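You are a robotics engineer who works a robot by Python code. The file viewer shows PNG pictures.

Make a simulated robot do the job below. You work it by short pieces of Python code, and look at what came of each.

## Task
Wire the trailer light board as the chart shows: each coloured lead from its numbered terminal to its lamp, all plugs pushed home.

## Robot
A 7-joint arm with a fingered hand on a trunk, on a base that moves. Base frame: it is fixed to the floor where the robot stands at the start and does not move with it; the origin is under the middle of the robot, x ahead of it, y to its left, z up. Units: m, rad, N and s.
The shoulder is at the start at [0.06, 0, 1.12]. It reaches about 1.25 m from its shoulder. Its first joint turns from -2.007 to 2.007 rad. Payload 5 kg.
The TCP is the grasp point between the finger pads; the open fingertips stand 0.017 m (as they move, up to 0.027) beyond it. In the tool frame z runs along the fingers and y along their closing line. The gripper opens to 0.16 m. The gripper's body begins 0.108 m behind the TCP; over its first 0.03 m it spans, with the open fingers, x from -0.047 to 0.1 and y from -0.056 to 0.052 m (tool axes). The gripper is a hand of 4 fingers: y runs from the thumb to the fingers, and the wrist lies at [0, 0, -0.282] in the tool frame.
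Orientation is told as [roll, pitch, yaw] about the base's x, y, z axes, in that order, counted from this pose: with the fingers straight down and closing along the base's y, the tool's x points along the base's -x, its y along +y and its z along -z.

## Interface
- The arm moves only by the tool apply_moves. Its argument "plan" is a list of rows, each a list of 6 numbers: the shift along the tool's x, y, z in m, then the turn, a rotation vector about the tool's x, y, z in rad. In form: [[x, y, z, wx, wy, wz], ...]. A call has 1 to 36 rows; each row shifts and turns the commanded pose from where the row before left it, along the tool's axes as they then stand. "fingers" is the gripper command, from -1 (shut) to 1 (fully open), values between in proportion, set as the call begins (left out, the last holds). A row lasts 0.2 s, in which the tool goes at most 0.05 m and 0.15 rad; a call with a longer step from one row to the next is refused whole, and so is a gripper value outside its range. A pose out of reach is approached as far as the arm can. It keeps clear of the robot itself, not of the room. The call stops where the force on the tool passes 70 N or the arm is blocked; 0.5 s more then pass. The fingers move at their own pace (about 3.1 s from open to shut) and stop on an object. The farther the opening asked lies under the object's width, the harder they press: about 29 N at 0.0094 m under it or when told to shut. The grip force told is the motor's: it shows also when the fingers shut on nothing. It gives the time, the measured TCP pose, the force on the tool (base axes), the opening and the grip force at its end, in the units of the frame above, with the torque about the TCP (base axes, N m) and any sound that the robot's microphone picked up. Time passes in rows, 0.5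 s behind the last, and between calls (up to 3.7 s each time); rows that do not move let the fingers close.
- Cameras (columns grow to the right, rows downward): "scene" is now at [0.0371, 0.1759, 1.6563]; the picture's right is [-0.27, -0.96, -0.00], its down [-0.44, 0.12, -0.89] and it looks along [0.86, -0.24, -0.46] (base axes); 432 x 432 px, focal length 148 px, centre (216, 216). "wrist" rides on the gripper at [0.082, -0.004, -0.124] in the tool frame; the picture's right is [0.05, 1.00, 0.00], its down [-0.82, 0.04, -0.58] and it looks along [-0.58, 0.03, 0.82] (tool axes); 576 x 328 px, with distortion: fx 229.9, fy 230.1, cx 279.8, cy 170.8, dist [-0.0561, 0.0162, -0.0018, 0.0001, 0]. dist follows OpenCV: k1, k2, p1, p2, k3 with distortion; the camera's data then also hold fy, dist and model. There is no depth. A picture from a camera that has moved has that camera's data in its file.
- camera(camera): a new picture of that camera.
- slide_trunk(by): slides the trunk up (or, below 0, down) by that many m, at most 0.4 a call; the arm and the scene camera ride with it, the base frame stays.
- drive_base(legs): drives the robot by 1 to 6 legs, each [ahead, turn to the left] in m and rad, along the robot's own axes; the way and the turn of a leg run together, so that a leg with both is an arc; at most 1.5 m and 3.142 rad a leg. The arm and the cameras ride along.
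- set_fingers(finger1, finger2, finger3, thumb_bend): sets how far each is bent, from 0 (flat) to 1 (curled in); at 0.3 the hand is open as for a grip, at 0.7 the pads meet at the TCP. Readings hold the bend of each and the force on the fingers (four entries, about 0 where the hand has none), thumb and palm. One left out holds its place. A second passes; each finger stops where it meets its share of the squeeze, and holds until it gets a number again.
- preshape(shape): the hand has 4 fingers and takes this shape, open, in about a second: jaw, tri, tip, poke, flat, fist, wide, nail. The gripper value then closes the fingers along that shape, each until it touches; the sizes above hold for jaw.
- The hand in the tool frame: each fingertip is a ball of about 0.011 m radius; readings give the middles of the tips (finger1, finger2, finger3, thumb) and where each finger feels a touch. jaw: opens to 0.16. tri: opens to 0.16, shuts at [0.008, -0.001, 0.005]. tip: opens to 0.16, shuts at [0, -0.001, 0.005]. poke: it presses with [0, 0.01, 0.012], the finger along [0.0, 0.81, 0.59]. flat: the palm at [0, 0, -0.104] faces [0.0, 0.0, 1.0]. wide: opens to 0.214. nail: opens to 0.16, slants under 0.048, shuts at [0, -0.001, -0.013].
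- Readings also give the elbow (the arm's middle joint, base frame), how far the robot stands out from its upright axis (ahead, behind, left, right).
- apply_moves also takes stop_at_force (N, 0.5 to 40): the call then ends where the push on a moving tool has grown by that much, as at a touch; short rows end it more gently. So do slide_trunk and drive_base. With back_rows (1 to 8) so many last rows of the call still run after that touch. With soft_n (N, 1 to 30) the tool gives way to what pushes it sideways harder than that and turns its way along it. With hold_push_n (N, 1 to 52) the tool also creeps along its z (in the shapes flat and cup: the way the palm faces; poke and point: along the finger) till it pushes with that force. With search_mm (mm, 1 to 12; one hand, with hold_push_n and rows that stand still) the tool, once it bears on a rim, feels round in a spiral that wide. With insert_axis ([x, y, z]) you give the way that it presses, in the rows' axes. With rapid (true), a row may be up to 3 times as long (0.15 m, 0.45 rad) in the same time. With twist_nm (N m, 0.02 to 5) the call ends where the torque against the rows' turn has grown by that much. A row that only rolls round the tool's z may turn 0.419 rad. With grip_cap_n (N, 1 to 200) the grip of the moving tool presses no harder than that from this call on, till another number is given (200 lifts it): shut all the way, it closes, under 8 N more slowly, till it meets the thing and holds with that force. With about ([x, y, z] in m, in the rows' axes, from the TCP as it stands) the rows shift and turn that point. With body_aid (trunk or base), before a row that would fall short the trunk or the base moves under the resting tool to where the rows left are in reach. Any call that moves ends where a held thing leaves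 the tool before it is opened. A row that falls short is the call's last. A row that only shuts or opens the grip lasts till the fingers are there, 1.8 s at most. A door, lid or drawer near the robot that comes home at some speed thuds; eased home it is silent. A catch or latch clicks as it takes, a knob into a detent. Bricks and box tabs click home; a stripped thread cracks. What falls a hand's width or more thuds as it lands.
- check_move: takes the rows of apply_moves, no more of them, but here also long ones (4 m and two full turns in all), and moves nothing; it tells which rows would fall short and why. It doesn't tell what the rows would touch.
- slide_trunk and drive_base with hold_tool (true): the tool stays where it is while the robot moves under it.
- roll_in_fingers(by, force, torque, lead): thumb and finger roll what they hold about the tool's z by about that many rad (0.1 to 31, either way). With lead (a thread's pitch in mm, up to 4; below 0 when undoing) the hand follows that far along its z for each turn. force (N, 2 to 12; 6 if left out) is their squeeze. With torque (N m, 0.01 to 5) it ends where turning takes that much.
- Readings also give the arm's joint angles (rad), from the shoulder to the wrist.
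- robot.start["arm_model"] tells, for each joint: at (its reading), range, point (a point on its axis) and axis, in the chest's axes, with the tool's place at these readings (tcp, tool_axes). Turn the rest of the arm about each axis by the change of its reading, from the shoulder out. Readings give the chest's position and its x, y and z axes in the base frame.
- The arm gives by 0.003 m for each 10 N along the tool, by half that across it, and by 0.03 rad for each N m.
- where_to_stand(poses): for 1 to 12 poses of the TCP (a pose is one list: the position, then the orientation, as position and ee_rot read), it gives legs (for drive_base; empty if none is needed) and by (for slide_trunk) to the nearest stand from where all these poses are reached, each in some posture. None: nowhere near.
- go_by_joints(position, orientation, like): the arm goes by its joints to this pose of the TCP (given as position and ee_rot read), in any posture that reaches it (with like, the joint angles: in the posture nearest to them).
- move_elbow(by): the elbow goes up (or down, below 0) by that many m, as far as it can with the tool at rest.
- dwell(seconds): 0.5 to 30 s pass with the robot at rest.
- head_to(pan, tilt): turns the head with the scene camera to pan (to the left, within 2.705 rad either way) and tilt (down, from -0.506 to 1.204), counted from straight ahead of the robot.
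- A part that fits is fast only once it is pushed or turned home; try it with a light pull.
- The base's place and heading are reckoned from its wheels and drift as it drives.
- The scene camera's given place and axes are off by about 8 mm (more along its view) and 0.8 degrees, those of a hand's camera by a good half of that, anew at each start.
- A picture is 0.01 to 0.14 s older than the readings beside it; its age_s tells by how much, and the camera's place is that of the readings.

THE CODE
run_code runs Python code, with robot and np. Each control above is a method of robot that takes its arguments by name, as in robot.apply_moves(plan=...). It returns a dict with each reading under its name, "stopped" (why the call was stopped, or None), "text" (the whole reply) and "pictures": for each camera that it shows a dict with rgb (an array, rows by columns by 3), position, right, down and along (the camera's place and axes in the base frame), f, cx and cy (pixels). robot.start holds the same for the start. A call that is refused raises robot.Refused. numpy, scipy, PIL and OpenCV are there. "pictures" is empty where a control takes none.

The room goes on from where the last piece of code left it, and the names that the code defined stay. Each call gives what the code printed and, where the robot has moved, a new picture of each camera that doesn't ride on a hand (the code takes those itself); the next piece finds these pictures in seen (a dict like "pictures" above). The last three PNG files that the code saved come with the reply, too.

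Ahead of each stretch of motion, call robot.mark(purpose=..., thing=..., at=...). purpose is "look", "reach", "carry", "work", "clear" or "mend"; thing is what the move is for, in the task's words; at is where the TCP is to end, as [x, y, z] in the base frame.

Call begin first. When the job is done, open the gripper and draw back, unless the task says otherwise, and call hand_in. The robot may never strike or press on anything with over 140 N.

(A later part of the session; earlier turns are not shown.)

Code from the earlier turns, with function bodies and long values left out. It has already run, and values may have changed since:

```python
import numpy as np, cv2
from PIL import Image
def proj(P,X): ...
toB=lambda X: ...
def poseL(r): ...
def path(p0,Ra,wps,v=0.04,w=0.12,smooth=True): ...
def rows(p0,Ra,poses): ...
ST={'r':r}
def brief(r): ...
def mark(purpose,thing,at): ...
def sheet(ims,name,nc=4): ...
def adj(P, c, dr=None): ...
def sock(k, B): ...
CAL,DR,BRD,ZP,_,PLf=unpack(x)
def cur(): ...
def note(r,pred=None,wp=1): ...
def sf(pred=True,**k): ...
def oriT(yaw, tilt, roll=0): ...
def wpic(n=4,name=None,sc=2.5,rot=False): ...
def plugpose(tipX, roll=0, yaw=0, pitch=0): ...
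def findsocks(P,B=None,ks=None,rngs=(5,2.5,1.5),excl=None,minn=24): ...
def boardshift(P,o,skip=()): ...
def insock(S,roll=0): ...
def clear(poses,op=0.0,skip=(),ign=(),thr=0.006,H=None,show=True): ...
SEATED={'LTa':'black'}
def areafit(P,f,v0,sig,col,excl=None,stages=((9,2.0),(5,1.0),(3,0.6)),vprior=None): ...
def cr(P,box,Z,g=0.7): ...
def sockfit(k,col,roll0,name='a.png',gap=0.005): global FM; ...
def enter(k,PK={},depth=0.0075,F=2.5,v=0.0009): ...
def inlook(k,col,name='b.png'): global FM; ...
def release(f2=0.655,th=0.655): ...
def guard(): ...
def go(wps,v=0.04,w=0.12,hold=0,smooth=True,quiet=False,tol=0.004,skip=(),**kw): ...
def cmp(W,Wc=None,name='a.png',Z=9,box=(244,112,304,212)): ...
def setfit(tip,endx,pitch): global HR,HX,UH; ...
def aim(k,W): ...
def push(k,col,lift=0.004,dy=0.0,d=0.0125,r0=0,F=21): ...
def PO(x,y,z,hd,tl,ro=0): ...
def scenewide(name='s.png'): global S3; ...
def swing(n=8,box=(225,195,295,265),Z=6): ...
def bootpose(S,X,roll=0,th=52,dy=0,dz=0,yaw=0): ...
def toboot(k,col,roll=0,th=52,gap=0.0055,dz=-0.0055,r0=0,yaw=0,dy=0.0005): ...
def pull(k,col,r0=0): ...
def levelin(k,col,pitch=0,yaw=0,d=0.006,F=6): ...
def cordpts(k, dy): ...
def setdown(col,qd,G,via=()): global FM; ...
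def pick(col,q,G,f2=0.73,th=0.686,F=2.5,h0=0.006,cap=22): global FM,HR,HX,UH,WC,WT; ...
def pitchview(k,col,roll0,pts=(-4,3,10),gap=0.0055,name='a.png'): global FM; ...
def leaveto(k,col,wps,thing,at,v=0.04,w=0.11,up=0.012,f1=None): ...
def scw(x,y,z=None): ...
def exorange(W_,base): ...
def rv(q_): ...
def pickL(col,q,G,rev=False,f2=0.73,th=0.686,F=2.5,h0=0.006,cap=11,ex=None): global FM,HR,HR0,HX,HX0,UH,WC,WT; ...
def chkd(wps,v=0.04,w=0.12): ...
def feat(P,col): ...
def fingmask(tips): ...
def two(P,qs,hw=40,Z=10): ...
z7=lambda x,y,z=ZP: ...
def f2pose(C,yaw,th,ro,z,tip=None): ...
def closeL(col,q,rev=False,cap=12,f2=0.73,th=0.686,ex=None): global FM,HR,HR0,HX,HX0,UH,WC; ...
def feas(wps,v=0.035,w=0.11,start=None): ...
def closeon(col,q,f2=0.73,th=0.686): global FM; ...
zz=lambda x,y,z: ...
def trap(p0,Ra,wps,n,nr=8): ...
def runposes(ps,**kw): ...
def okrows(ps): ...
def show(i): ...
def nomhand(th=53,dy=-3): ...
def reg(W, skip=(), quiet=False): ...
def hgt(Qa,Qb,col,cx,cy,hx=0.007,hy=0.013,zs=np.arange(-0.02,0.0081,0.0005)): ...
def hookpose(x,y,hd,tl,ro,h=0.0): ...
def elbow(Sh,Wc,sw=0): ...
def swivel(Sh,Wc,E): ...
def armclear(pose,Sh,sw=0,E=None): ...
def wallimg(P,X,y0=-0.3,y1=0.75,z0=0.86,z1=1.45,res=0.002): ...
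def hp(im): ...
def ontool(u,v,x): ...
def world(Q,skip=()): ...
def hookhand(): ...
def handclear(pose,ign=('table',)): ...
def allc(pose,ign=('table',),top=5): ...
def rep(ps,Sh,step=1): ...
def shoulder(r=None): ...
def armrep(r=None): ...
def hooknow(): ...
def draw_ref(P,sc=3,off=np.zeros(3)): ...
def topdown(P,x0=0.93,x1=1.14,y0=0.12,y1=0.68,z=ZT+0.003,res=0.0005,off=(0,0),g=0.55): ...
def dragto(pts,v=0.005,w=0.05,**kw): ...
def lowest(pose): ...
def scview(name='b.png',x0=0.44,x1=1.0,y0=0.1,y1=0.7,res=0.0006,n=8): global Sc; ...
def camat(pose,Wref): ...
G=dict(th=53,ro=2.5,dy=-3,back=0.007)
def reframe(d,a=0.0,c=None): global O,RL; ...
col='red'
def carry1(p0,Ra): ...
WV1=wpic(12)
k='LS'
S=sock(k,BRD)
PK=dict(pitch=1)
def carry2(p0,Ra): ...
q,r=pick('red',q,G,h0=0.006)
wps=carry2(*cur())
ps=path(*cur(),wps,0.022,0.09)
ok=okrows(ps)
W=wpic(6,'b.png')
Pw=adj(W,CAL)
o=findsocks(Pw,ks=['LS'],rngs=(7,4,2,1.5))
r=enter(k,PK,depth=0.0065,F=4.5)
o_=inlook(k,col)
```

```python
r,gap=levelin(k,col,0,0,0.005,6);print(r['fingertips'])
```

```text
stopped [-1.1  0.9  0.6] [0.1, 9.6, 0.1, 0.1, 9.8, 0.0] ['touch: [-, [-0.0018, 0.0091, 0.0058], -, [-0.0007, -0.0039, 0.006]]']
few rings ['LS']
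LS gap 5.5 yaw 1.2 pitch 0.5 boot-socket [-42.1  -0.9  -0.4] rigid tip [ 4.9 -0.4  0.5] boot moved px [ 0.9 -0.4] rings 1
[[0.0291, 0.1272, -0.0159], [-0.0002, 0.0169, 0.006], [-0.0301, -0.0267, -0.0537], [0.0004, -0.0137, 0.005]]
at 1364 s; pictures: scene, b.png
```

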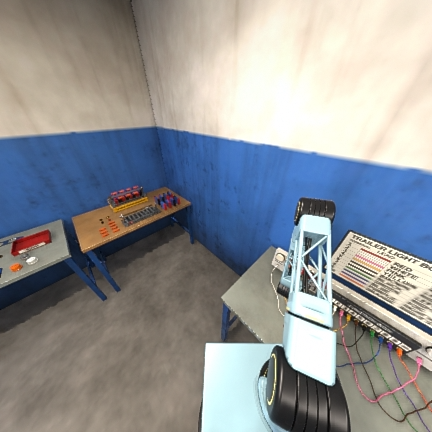

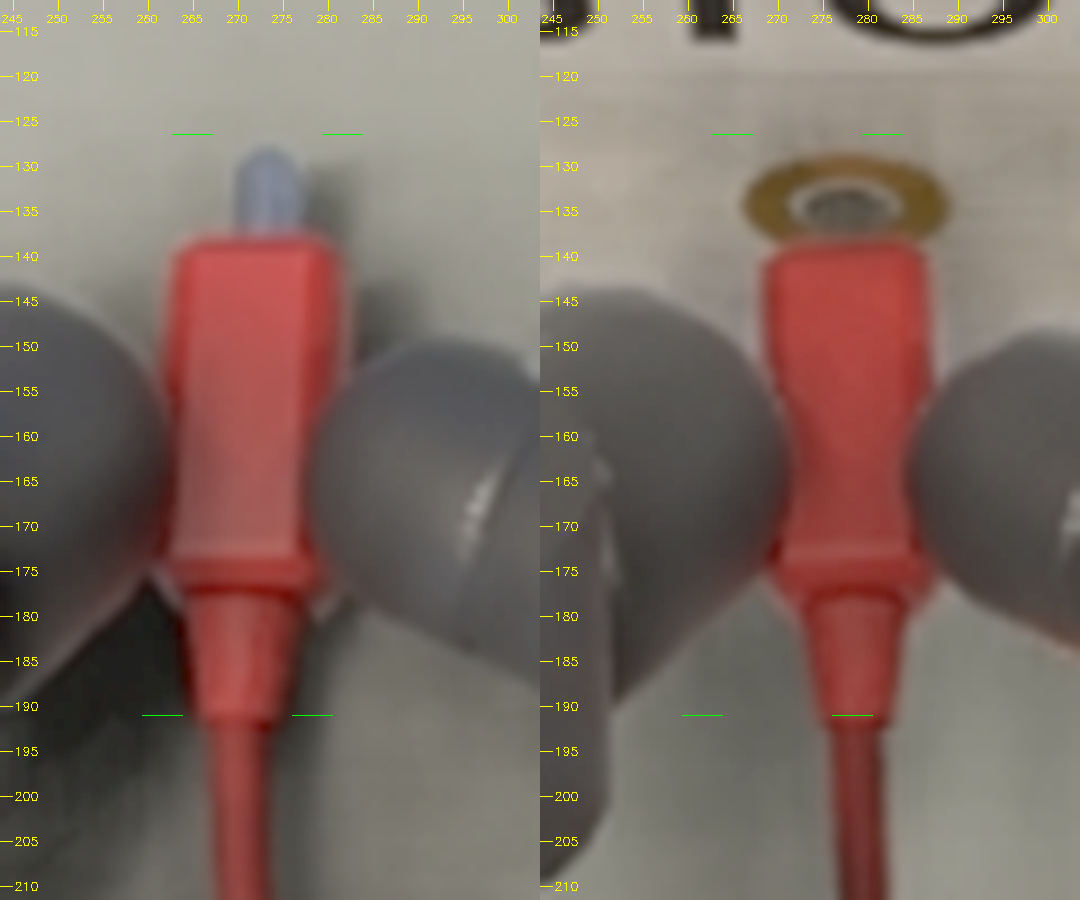

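```python
r0=0;v=toboot(k,col,roll=0,yaw=-2,gap=0.0063,dz=-0.0035,r0=r0,dy=-0.0008);print(ST['r']['fingertips'])
W=wpic(6);Image.fromarray(cr(W,(200,90,360,240),7,0.6)).save('b.png')
```

```text
[ 0.1 -0.3  0. ] [0.0, 0.0, 0.1, 0.0, 0.0, 0.1] 0.643 0.66
few rings ['LS']
LS gap 4.3 yaw,pitch,roll [ -0.7   4.5 -10.6] side 0.0 rms 0.09 dil -0.16 PC-S [-40.1  -0.8  -3. ] rings 1
[[0.0291, 0.1272, -0.0159], [-0.0006, 0.0231, 0.0057], [-0.0301, -0.0267, -0.0537], [0.0004, -0.021, 0.0043]]
at 1367 s; pictures: scene, a.png, b.png
```

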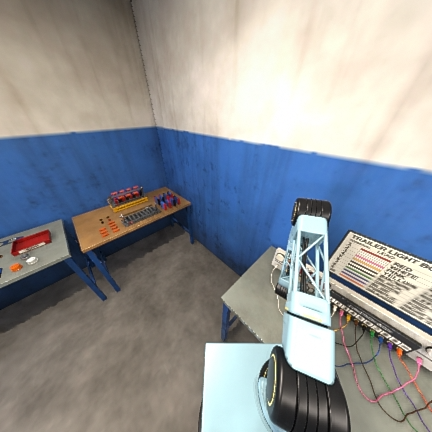

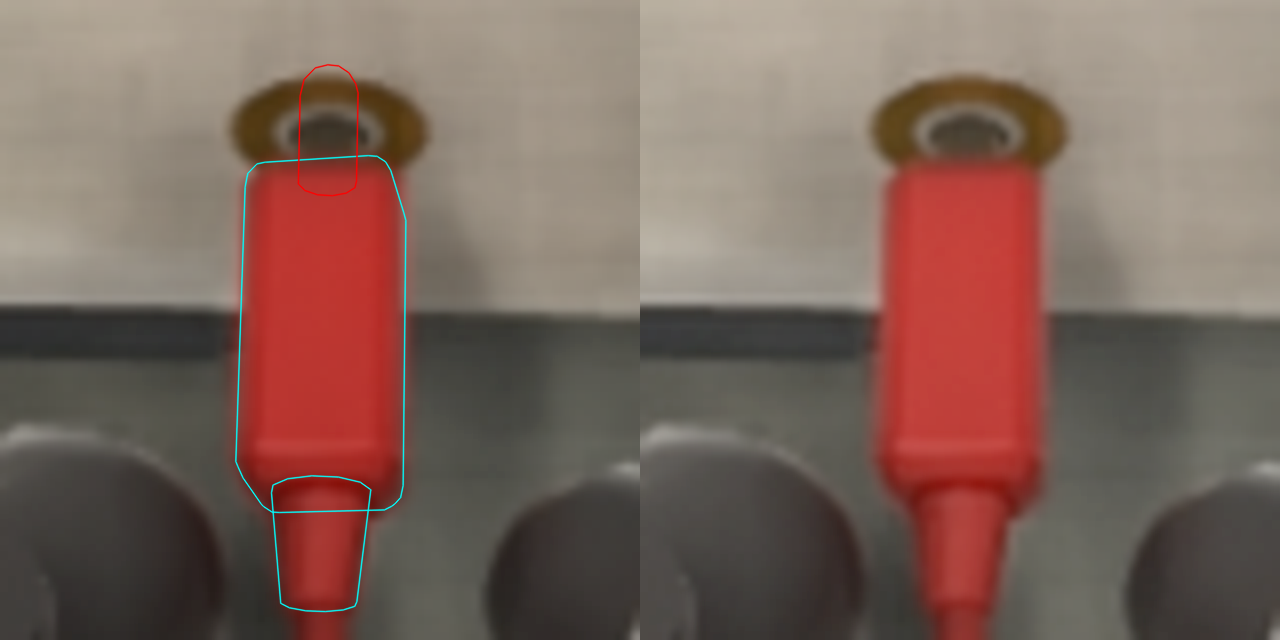

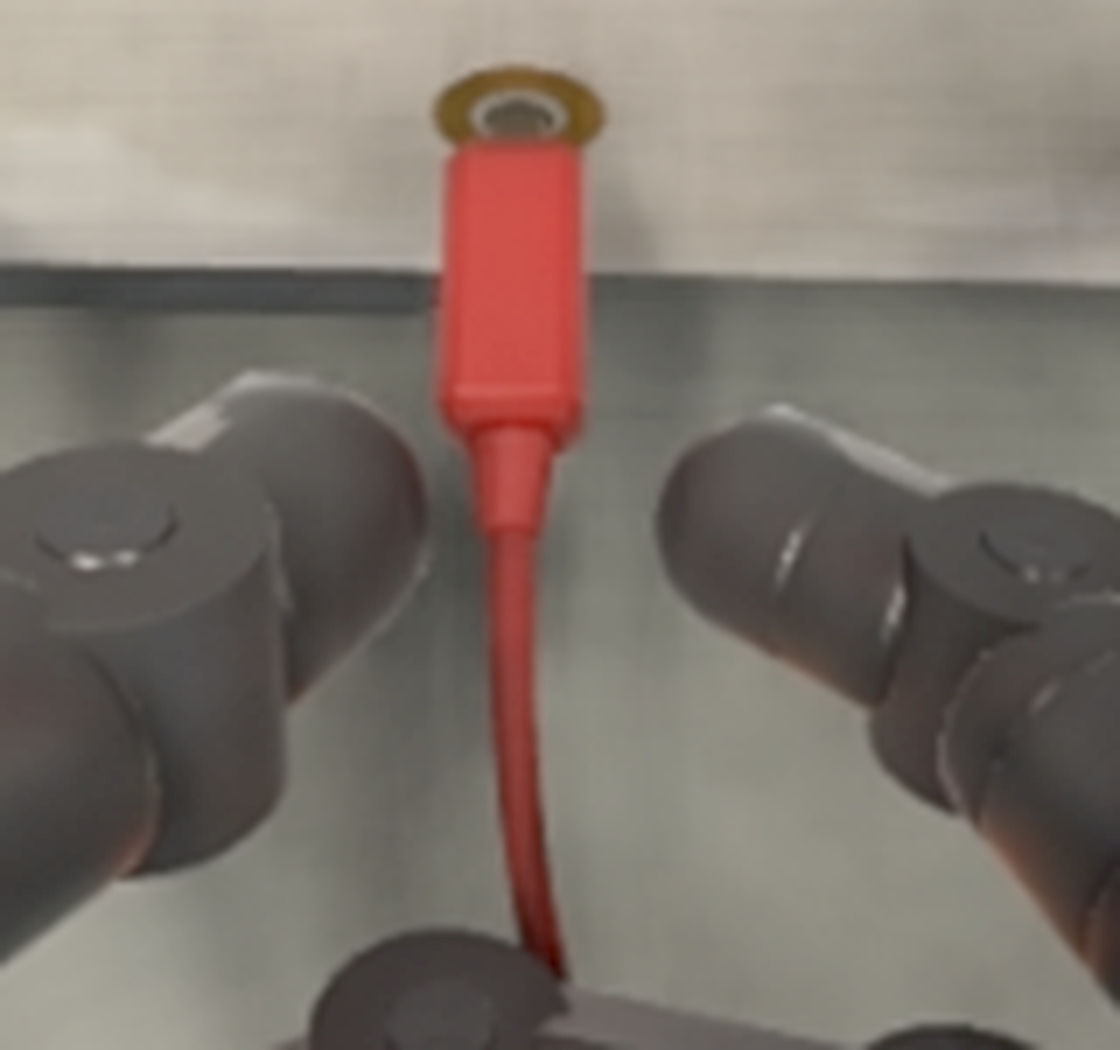

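```python
r=sf(finger2=0.745,thumb_bend=0.70)
v=sockfit(k,col,0,gap=0.0045)
```

```text
t 1368.3 p [0.865  0.3671 0.893 ] F [-1.8 -0.4 -0.3] gap 0.1276 grip 6.4 ff [0.1, 7.9, 0.1, 0.0, 5.9, 0.0] q [0.346, 1.063, -0.079, 2.285, 0.339, -1.068, 1.738] stop None ['mean force: [-0.63, -0.42, 0.15]', 'touch: [-, [0.0045, 0.004, 0.0064], -, [0.0052, -0.0063, 0.0087]]', 'stops so far: 1, the hardest at 83 N']
   [[0.0291, 0.1272, -0.0159], [-0.0002, 0.0085, 0.0018], [-0.0301, -0.0267, -0.0537], [0.0012, -0.0112, 0.0033]] [0.0, 0.71, 1.0, 0.37]
few rings ['LS']
LS gap 5.6 yaw,pitch,roll [-0.6 -3.5 -6.6] side 0.3 rms 0.06 dil 0.13 PC-S [-40.7  -0.8  -3.2] rings 1
at 1368 s; pictures: scene, a.png
```

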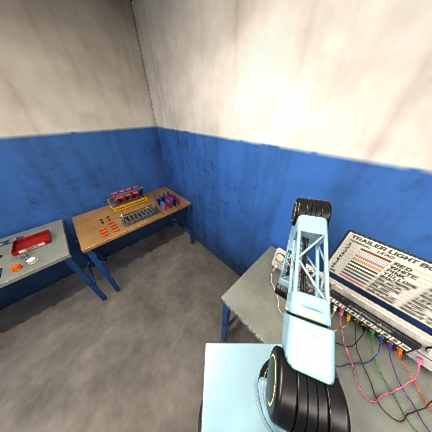

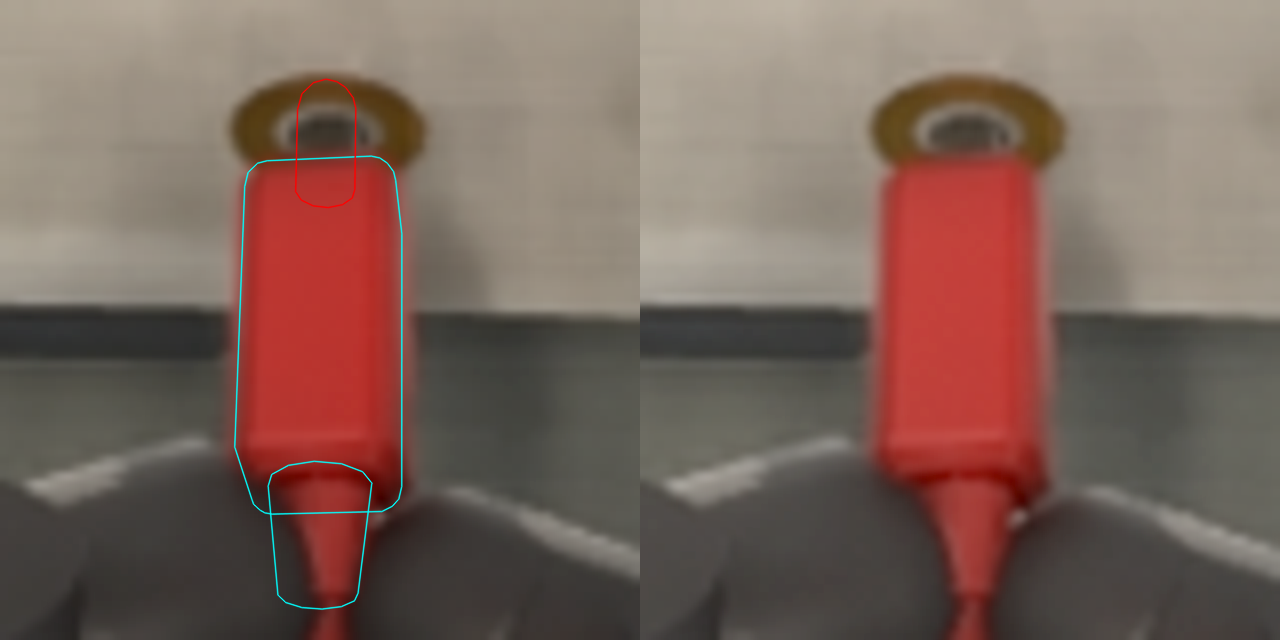

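```python
r,v,snap=push(k,col,lift=0.002,dy=0.0,r0=0,d=0.014,F=23);print(r['fingertips'])
if snap:r,v=pull(k,col,0)
```

```text
SNAP [-19.5   0.6  -4.1] [0.1, 17.5, 0.0, 0.0, 12.5, 0.0] False ['touch: [-, [0.0055, 0.0061, 0.0088], -, [0.005, -0.007, 0.0091]]', 'heard: snap']
few rings []
LS gap -0.5 yaw,pitch,roll [ 0.3 -7.3 -4.4] side -0.3 rms 0.08 dil 0.27 PC-S [-34.7  -1.8  -2.6] rings 0
[[0.0291, 0.1272, -0.0159], [-0.0002, 0.0085, 0.0018], [-0.0301, -0.0267, -0.0537], [0.0003, -0.0101, 0.0027]]
pull [ 2.8  2.  -2.2] [0.0, 2.7, 0.0, 0.0, 7.5, 0.0] []
few rings []
LS gap 0.8 yaw,pitch,roll [-0.1 -9.  -4.2] side -0.0 rms 0.09 dil 0.22 PC-S [-36.1  -1.5  -2.7] rings 0
at 1372 s; pictures: scene, a.png
```

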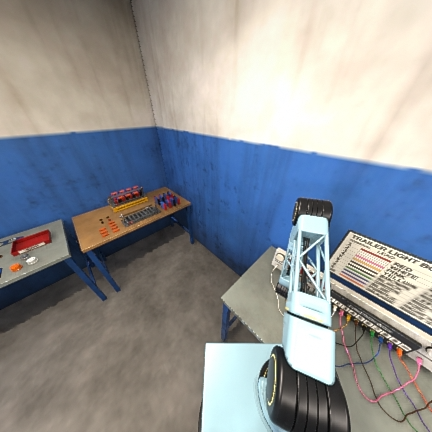

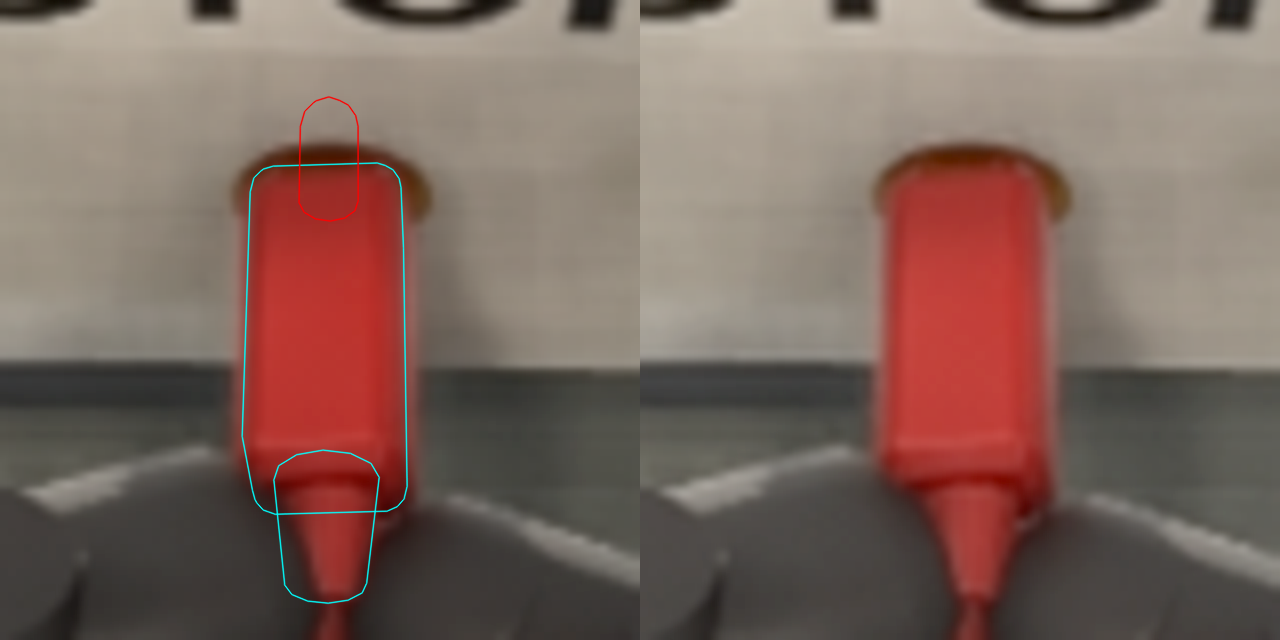

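```python
SEATED['LS']='red'
pa,Ra_=cur();mark('clear','red lead plug in LEFT STOP',pa+[-0.03,0,0.04]);r=release(0.655,0.655);print(r['finger forces'],r['fingertips'])
r=go([(pa+[-0.006,0.0,0.012],Ra_),(pa+[-0.03,0.0,0.04],Ra_)],v=0.02,tol=0.008,skip=('LS',),quiet=True,grip_cap_n=22,smooth=False);print(r['finger forces'],r['stopped'])
WV2=wpic(12);Image.fromarray(WV2['rgb']).resize((1728,984),Image.BICUBIC).save('a.png')
Sh=shoulder()
for (x_,y_,z_,hd,tl) in[(0.72,-0.10,1.0,-20,45),(0.70,-0.12,1.0,-25,42),(0.70,-0.05,1.02,-30,42),(0.72,-0.18,0.99,-15,44)]:
    P_=(np.array([x_,y_,z_]),oriT(hd,tl,0));Pc=camat(P_,WV2)
    print((x_,y_,z_,hd,tl),'D',np.linalg.norm(P_[0]-0.282*P_[1][:,2]-Sh).round(3),{k_:tuple(proj(Pc,sock(k_,BRD))[0].round().astype(int).tolist()) for k_ in('1','6','10','REV','RTa','RS','RTu','RM')})
```

```text
[0.0, 0.1, 0.0, 0.0, 0.0, 0.1] [[0.0291, 0.1272, -0.0159], [0.0003, 0.0213, 0.0059], [-0.0301, -0.0267, -0.0537], [0.0002, -0.0223, 0.004]]
[0.0, 0.0, 0.0, 0.0, 0.0, 0.0] None
(0.72, -0.1, 1.0, -20, 45) D 0.392 {'1': (14, 116), '6': (158, 75), '10': (267, 45), 'REV': (312, 18), 'RTa': (362, 6), 'RS': (409, -5), 'RTu': (453, -16), 'RM': (496, -27)}
(0.7, -0.12, 1.0, -25, 42) D 0.392 {'1': (-20, 124), '6': (124, 69), '10': (233, 28), 'REV': (277, -4), 'RTa': (328, -21), 'RS': (376, -37), 'RTu': (422, -53), 'RM': (467, -68)}
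(0.7, -0.05, 1.02, -30, 42) D 0.34 {'1': (50, 127), '6': (176, 65), '10': (271, 21), 'REV': (308, -11), 'RTa': (352, -30), 'RS': (393, -48), 'RTu': (433, -65), 'RM': (472, -84)}
(0.72, -0.18, 0.99, -15, 44) D 0.463 {'1': (-66, 102), '6': (95, 73), '10': (212, 49), 'REV': (265, 22), 'RTa': (321, 13), 'RS': (375, 4), 'RTu': (426, -4), 'RM': (475, -12)}
at 1374 s; pictures: scene, a.png
```

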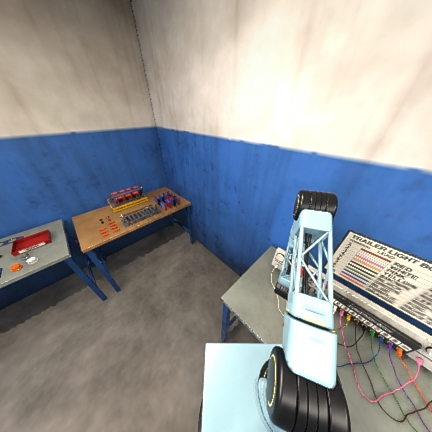

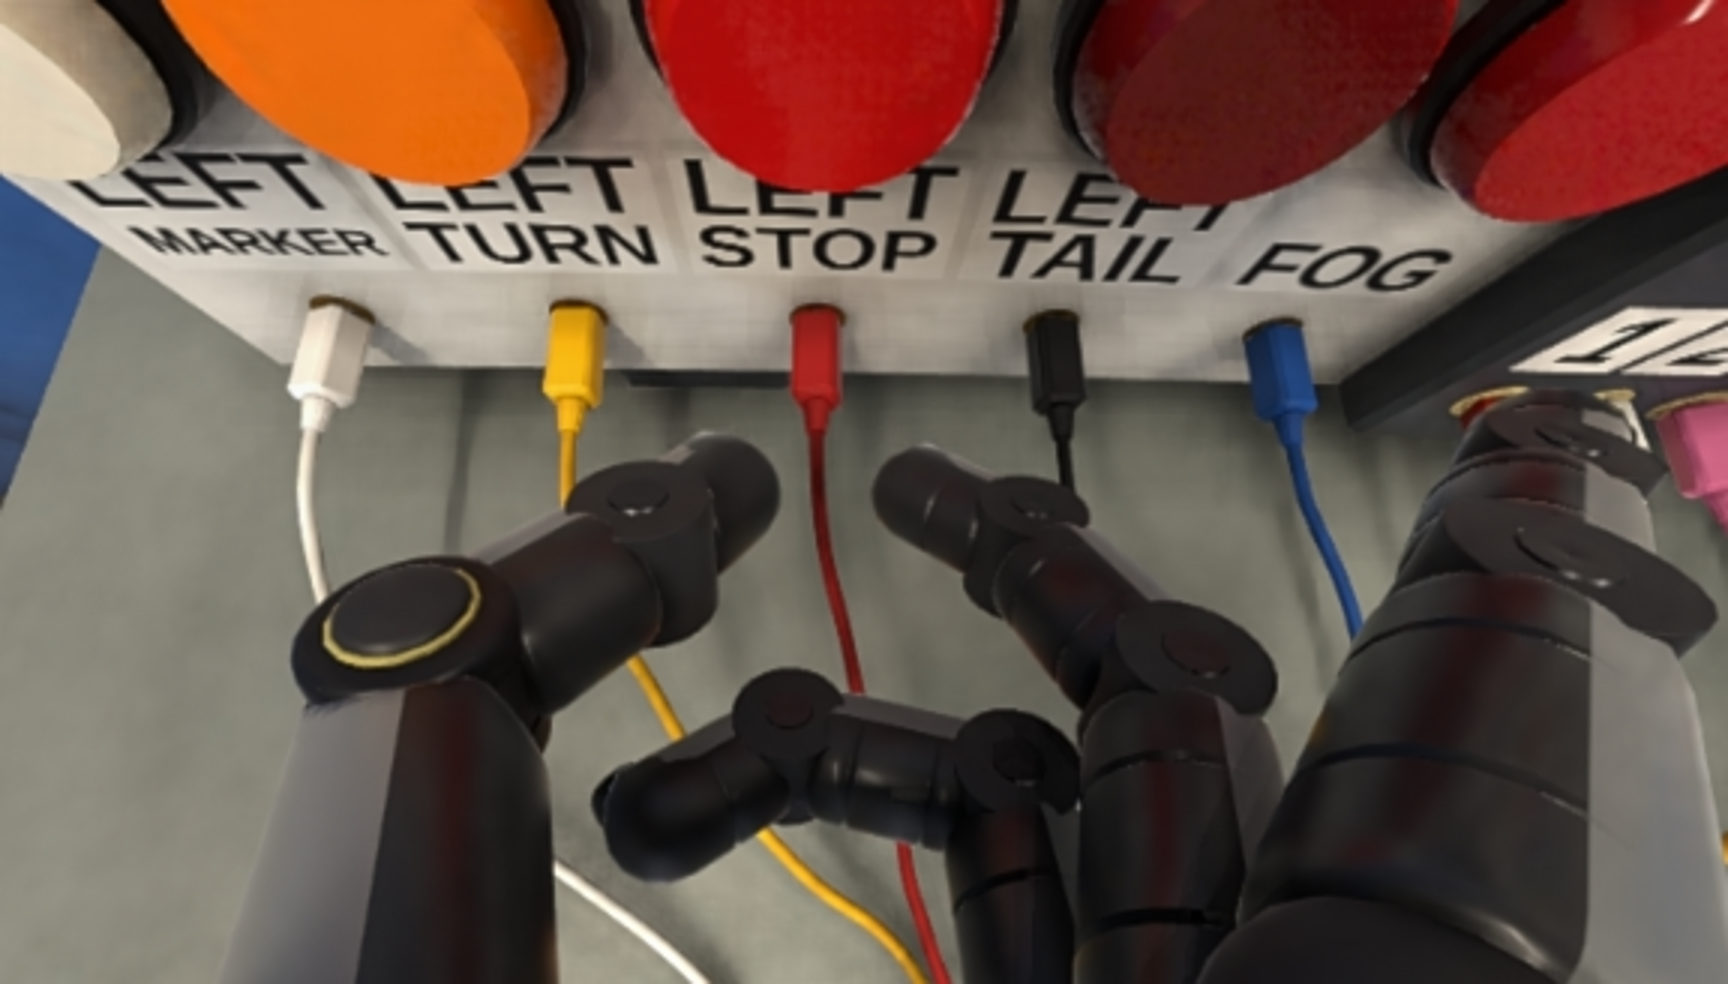

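```python
p0,Ra=cur()
for (x_,y_,z_,hd,tl) in[(0.72,-0.18,1.0,-12,58),(0.73,-0.22,0.99,-8,57),(0.71,-0.20,1.0,-10,60)]:
    P_=(np.array([x_,y_,z_]),oriT(hd,tl,0));Pc=camat(P_,WV2)
    print((x_,y_,z_,hd,tl),'D',np.linalg.norm(P_[0]-0.282*P_[1][:,2]-Sh).round(3),{k_:tuple(proj(Pc,sock(k_,BRD))[0].round().astype(int).tolist()) for k_ in('6','10','REV','RTa','RS','RTu','RM')})
PE=(np.array([0.72,-0.21,1.0]),oriT(-9,57,0))
wps=[(np.array([0.805,0.27,0.955]),oriT(-3,48,0)),(np.array([0.775,0.02,0.975]),oriT(-6,51,0)),PE]
ps=path(p0,Ra,wps,0.032,0.1);print(len(ps),okrows(ps),clear(ps,0.004,thr=0.04),clear(ps[4:],0.07,thr=0.04))
print([np.linalg.norm(P_[0]-0.282*P_[1][:,2]-Sh).round(3) for P_ in ps[::2]])
```

```text
(0.72, -0.18, 1.0, -12, 58) D 0.454 {'6': (119, 103), '10': (225, 89), 'REV': (272, 72), 'RTa': (321, 66), 'RS': (366, 62), 'RTu': (409, 58), 'RM': (449, 55)}
(0.73, -0.22, 0.99, -8, 57) D 0.506 {'6': (91, 96), '10': (201, 87), 'REV': (253, 71), 'RTa': (306, 68), 'RS': (356, 65), 'RTu': (403, 63), 'RM': (448, 62)}
(0.71, -0.2, 1.0, -10, 60) D 0.472 {'6': (111, 99), '10': (215, 89), 'REV': (262, 73), 'RTa': (310, 70), 'RS': (356, 67), 'RTu': (398, 64), 'RM': (439, 62)}
clearance mm {'f1/lamp': (29.5, 0), 'f2/plugs': (35.1, 0), 'th/lamp': (37.6, 0), 'th/plugs': (25.5, 0)}
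clearance mm {}
21 (True, 'every row is in reach') 0.025523972148817343 0.05043580702902419
[np.float64(0.43), np.float64(0.399), np.float64(0.373), np.float64(0.363), np.float64(0.363), np.float64(0.372), np.float64(0.388), np.float64(0.408), np.float64(0.434), np.float64(0.467), np.float64(0.487)]
at 1374 s; pictures: scene
```

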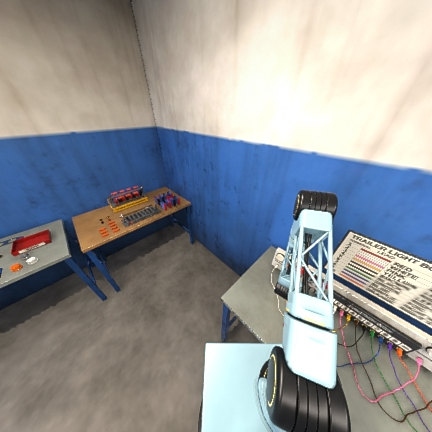

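```python
wps=[(np.array([0.812,0.27,0.957]),oriT(-3,48,0)),(np.array([0.783,0.02,0.975]),oriT(-6,51,0)),PE]
ps=path(p0,Ra,wps,0.032,0.1);ok=okrows(ps);print(ok,clear(ps[2:],0.07,thr=0.04));assert ok[0]
mark('clear','trailer light board',PE[0])
r=go(wps,0.032,0.1,fingers=1.0);print(r['fingertips'],r['shape'],r['bend'])
WV3=wpic(16);Image.fromarray(WV3['rgb']).resize((1728,984),Image.BICUBIC).save('a.png')
Image.fromarray(cr(WV3,(230,20,490,130),7,0.8)).save('b.png')
```

```text
clearance mm {}
(True, 'every row is in reach') 0.042460982290657645
t 1378.3 p [ 0.7172 -0.2104  1.0002] F [-0.7  0.8 -0.1] gap 0.1595 grip 0.1 ff [0.0, 0.1, 0.2, 0.0, 0.0, 0.0] q [1.295, 1.012, -0.618, 2.26, -0.855, -1.388, 1.934] stop None ["joints allow a turn about the tool's z of: [1.396, -3.491]", 'stops so far: 1, the hardest at 83 N']
  est [ 0.7181 -0.2103  0.9999] err [-0.0028 -0.0004  0.0002] 0.0037
[[0.03, 0.1245, -0.0149], [0.0006, 0.0912, 0.0064], [-0.0308, 0.1258, -0.0152], [0.0, -0.0931, 0.0044]] tip [0.01, 0.3, 0.02, 0.3]
at 1378 s; pictures: scene, a.png, b.png
```

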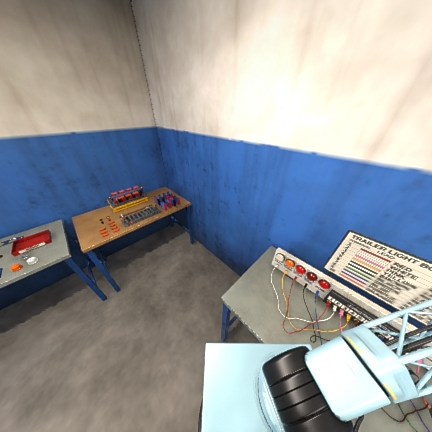

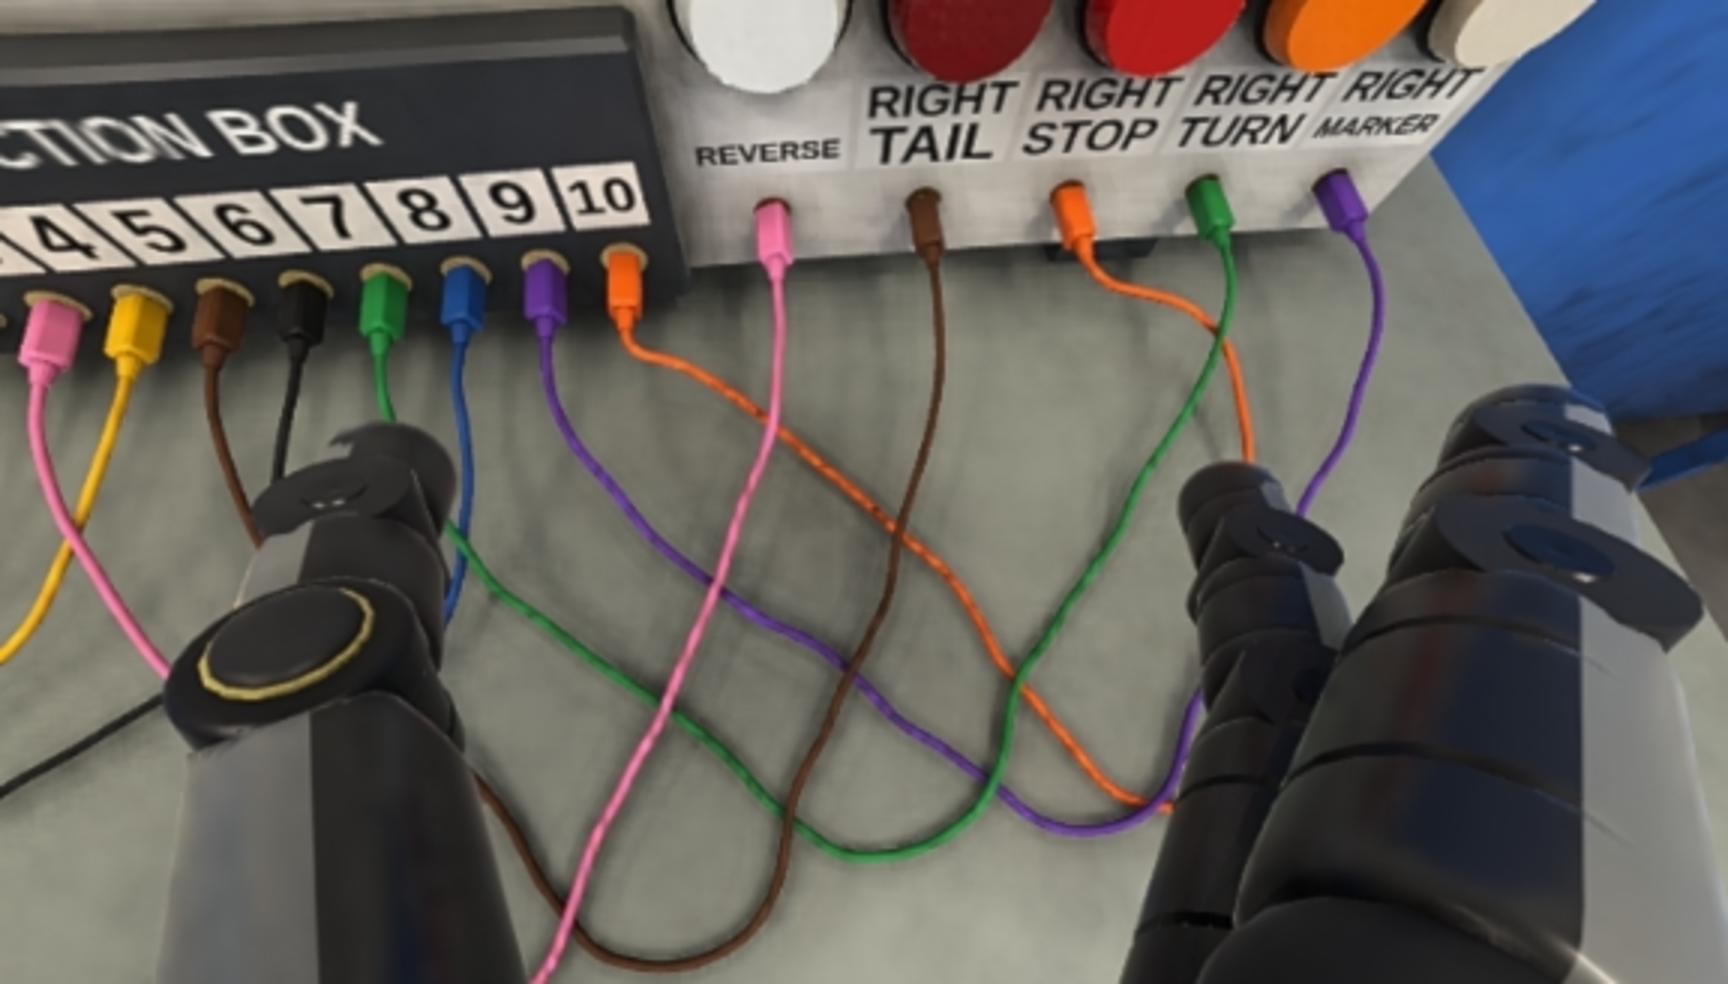

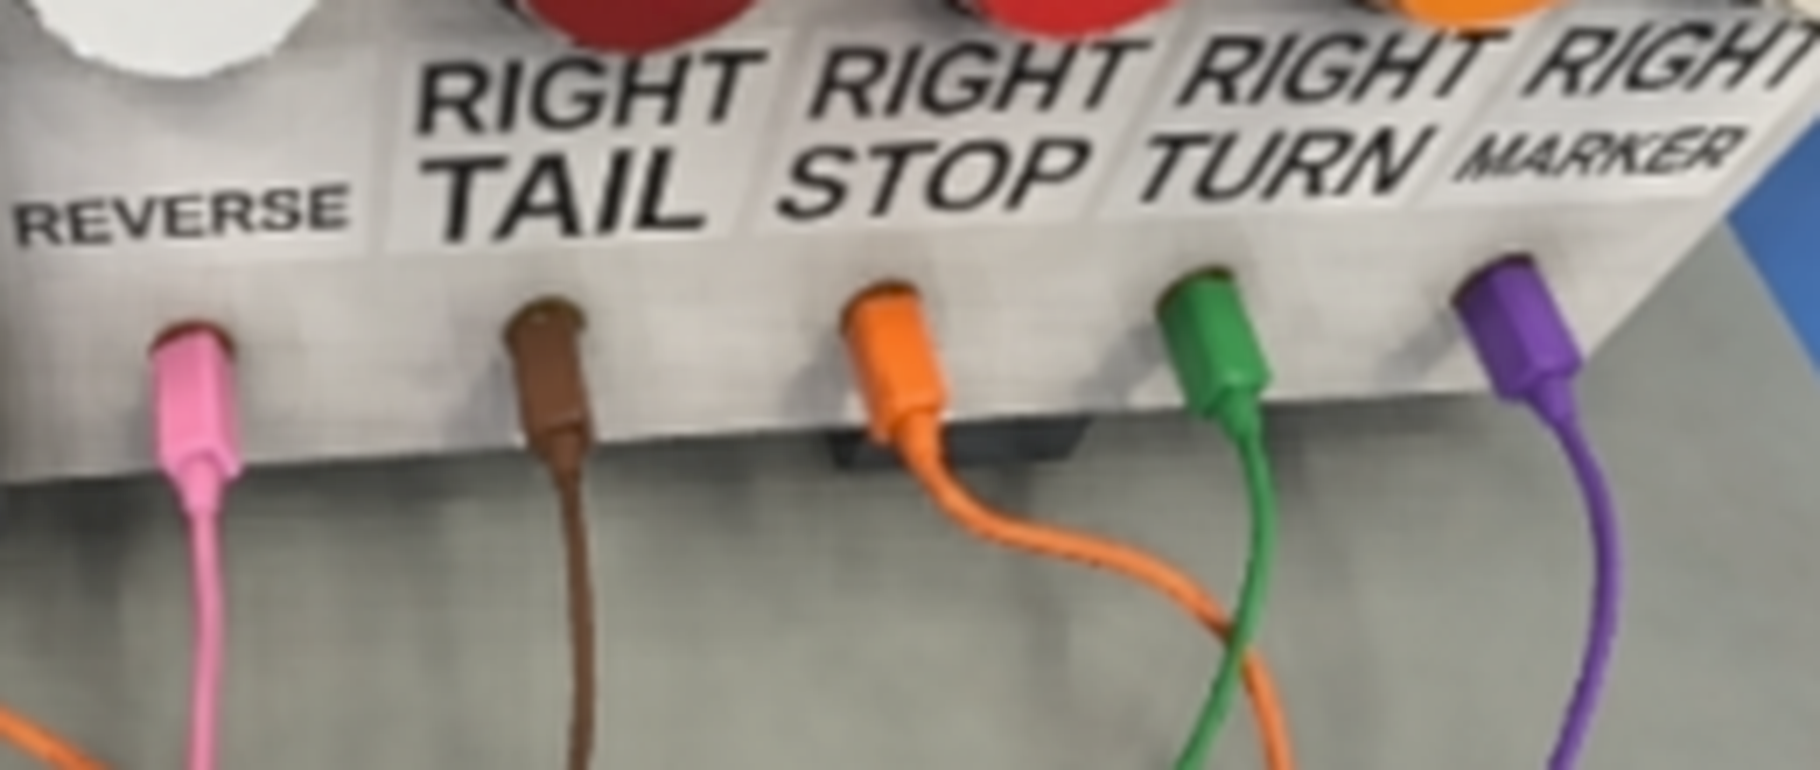

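```python
def zoomk(Wv,ks,name,hw=17,Z=11,nc=5):
    P=adj(Wv,CAL);ims=[];ims2=[]
    for k_ in ks:
        S_=sock(k_,BRD);c=proj(P,S_-[0.014,0,0])[0].round().astype(int)
        im=cr(Wv,(c[0]-hw,c[1]-hw,c[0]+hw,c[1]+hw),Z,0.7).copy();cv2.putText(im,k_,(4,20),0,0.7,(255,255,0),2);ims.append(im)
    sheet(ims,name,nc)
zoomk(WV3,['REV','RTa','RS','RTu','RM','6','7','8','9','10'],'a.png')
zoomk(WV1,['1','2','3','4','5'],'b.png',hw=26,Z=7)
# fit gap of every plug with a common camera correction per picture
def gaps(Wv,ks):
    P=adj(Wv,CAL);out={}
    for k_ in ks:
        S_=sock(k_,BRD);best=None
        for rl in(-30,0,30):
            fS=insock(S_,rl)
            try:v,rms,dl=areafit(P,fS,np.zeros(6),[.004,.01,.01,.4,.002,.0001],SEATED[k_],None,stages=((5,1.2),(3,0.6)))
            except Exception as e:continue
            if best is None or rms<best[1]:best=(v,rms)
        if best:out[k_]=(round(best[0][0]*1000,1),round(best[0][4]*1000,1),round(best[1],2))
    return out
print(gaps(WV3,['3','4','7','8','9','10','REV','RTa','RS','RTu','RM']))
print(gaps(WV2,['LM','LTu','LS','LTa','FOG']))
print(gaps(WV1,['1','2','3','4','5','7','8']))
```

```text
{'3': (np.float64(2.7), np.float64(1.7), 0.13), '4': (np.float64(2.7), np.float64(2.0), 0.13), '7': (np.float64(3.8), np.float64(1.8), 0.12), '8': (np.float64(4.4), np.float64(1.9), 0.15), '9': (np.float64(4.7), np.float64(1.5), 0.14), '10': (np.float64(2.3), np.float64(1.7), 0.08), 'REV': (np.float64(2.4), np.float64(2.3), 0.1), 'RTa': (np.float64(1.4), np.float64(2.7), 0.11), 'RS': (np.float64(2.5), np.float64(1.6), 0.08), 'RTu': (np.float64(2.5), np.float64(2.4), 0.1), 'RM': (np.float64(2.5), np.float64(2.2), 0.09)}
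{'LM': (np.float64(-0.2), np.float64(5.2), 0.33), 'LTu': (np.float64(-1.1), np.float64(0.5), 0.11), 'LS': (np.float64(-1.3), np.float64(0.6), 0.09), 'LTa': (np.float64(-0.8), np.float64(-0.4), 0.3), 'FOG': (np.float64(0.3), np.float64(-0.5), 0.12)}
{'1': (np.float64(1.2), np.float64(1.6), 0.08), '2': (np.float64(1.5), np.float64(-0.3), 0.28), '3': (np.float64(1.7), np.float64(1.8), 0.22), '4': (np.float64(1.8), np.float64(1.6), 0.24), '5': (np.float64(1.4), np.float64(1.0), 0.12), '7': (np.float64(2.8), np.float64(2.1), 0.12), '8': (np.float64(3.7), np.float64(2.5), 0.33)}
at 1378 s; pictures: a.png, b.png
```

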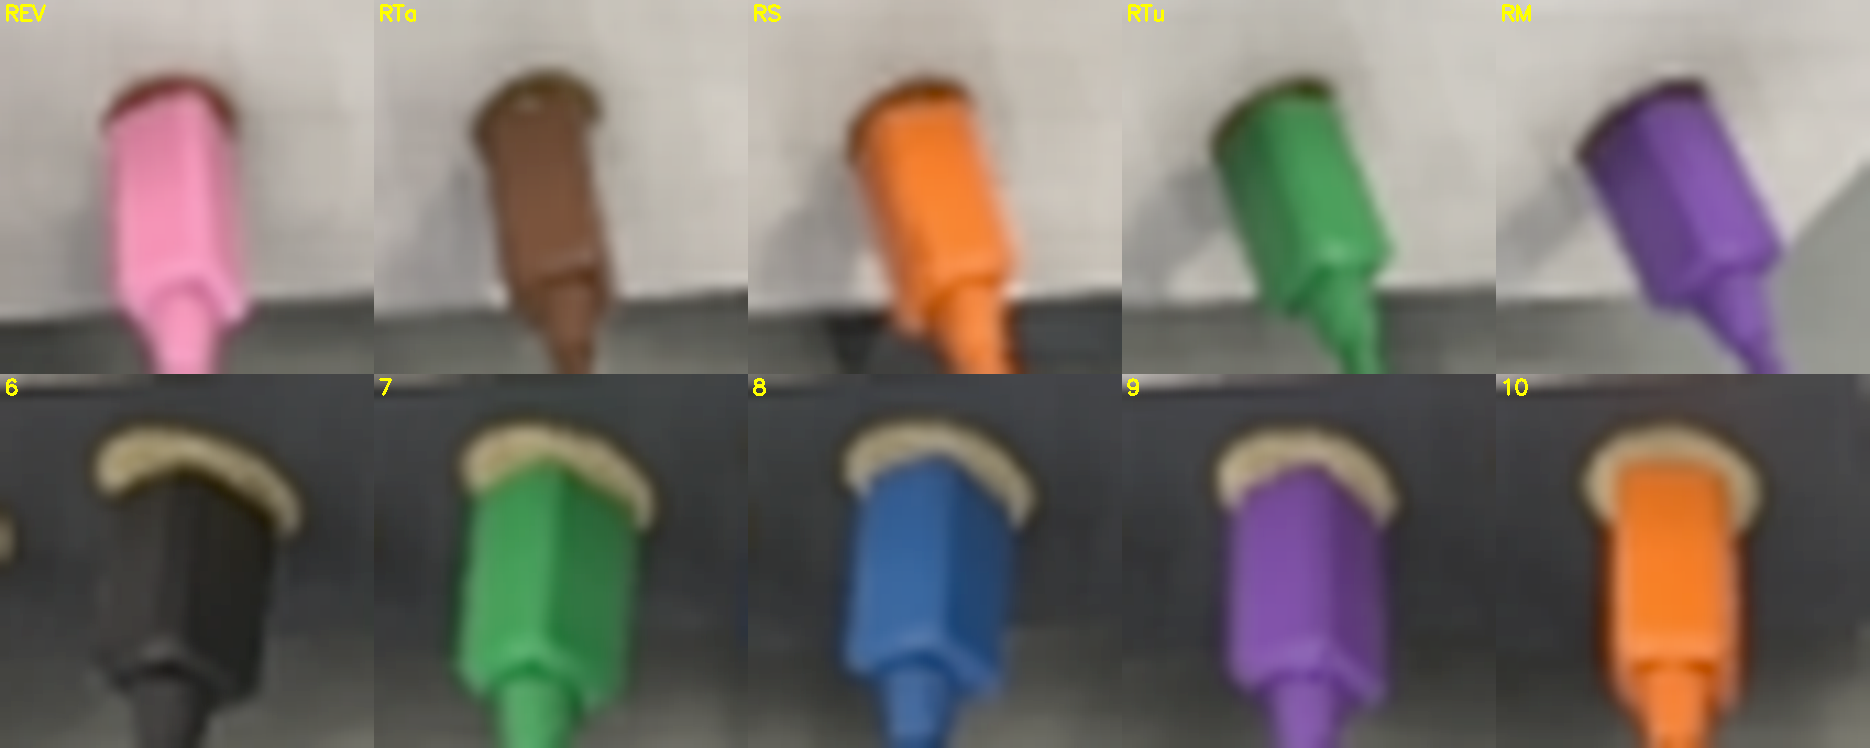

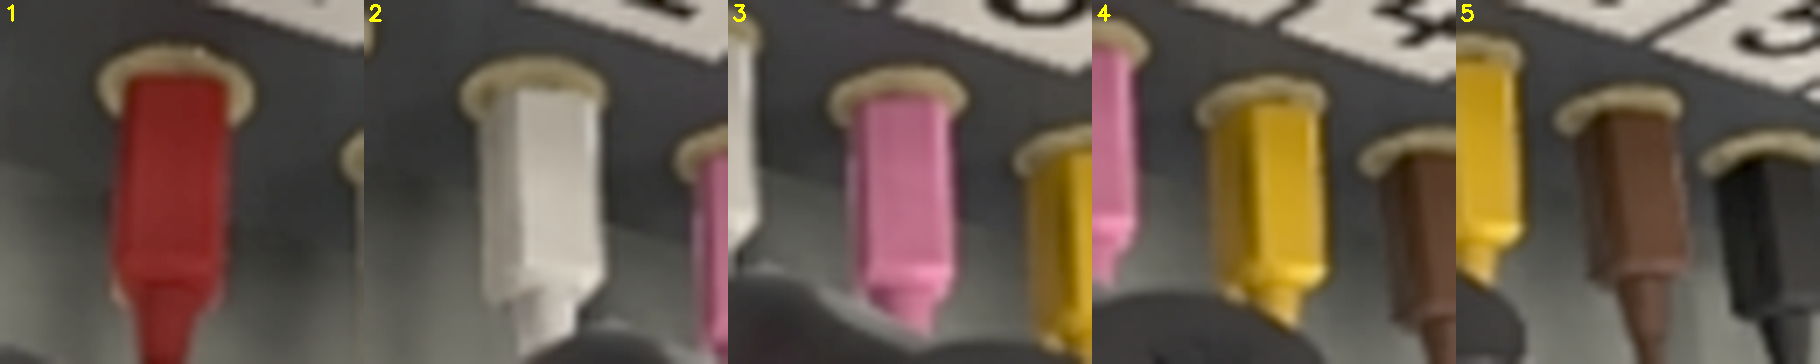

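```python
WV4=wpic(40);P=adj(WV4,CAL)
def prof_(k_,dz):
    S_=sock(k_,BRD)+[-0.0025,0.002,0];xs=np.arange(0.012,-0.046,-0.0005)
    rows_=[]
    for dy_ in np.arange(0.014,-0.0141,-0.0005):
        uv=proj(P,S_+np.c_[xs,np.full(len(xs),dy_),np.full(len(xs),dz)]).astype(np.float32)
        rows_.append(cv2.remap(WV4['rgb'],uv[None,:,0],uv[None,:,1],cv2.INTER_CUBIC)[0])
    im=np.array(rows_).transpose(1,0,2);im=(255*(im/255.)**0.6).astype(np.uint8);im=cv2.resize(im,None,fx=6,fy=6,interpolation=cv2.INTER_CUBIC)
    for x_ in(0,-0.026,-0.0366):
        r_=int((0.012-x_)/0.0005*6+3);im[r_,:40]=(0,255,0);im[r_,-40:]=(0,255,0)
    cv2.putText(im,k_,(4,20),0,0.7,(255,255,0),2);return im
sheet([prof_(k_,0.0) for k_ in['REV','RTa','RS','RTu','RM','6','7','8','9','10']],'a.png',5)
```

```text
at 1378 s; pictures: a.png
```

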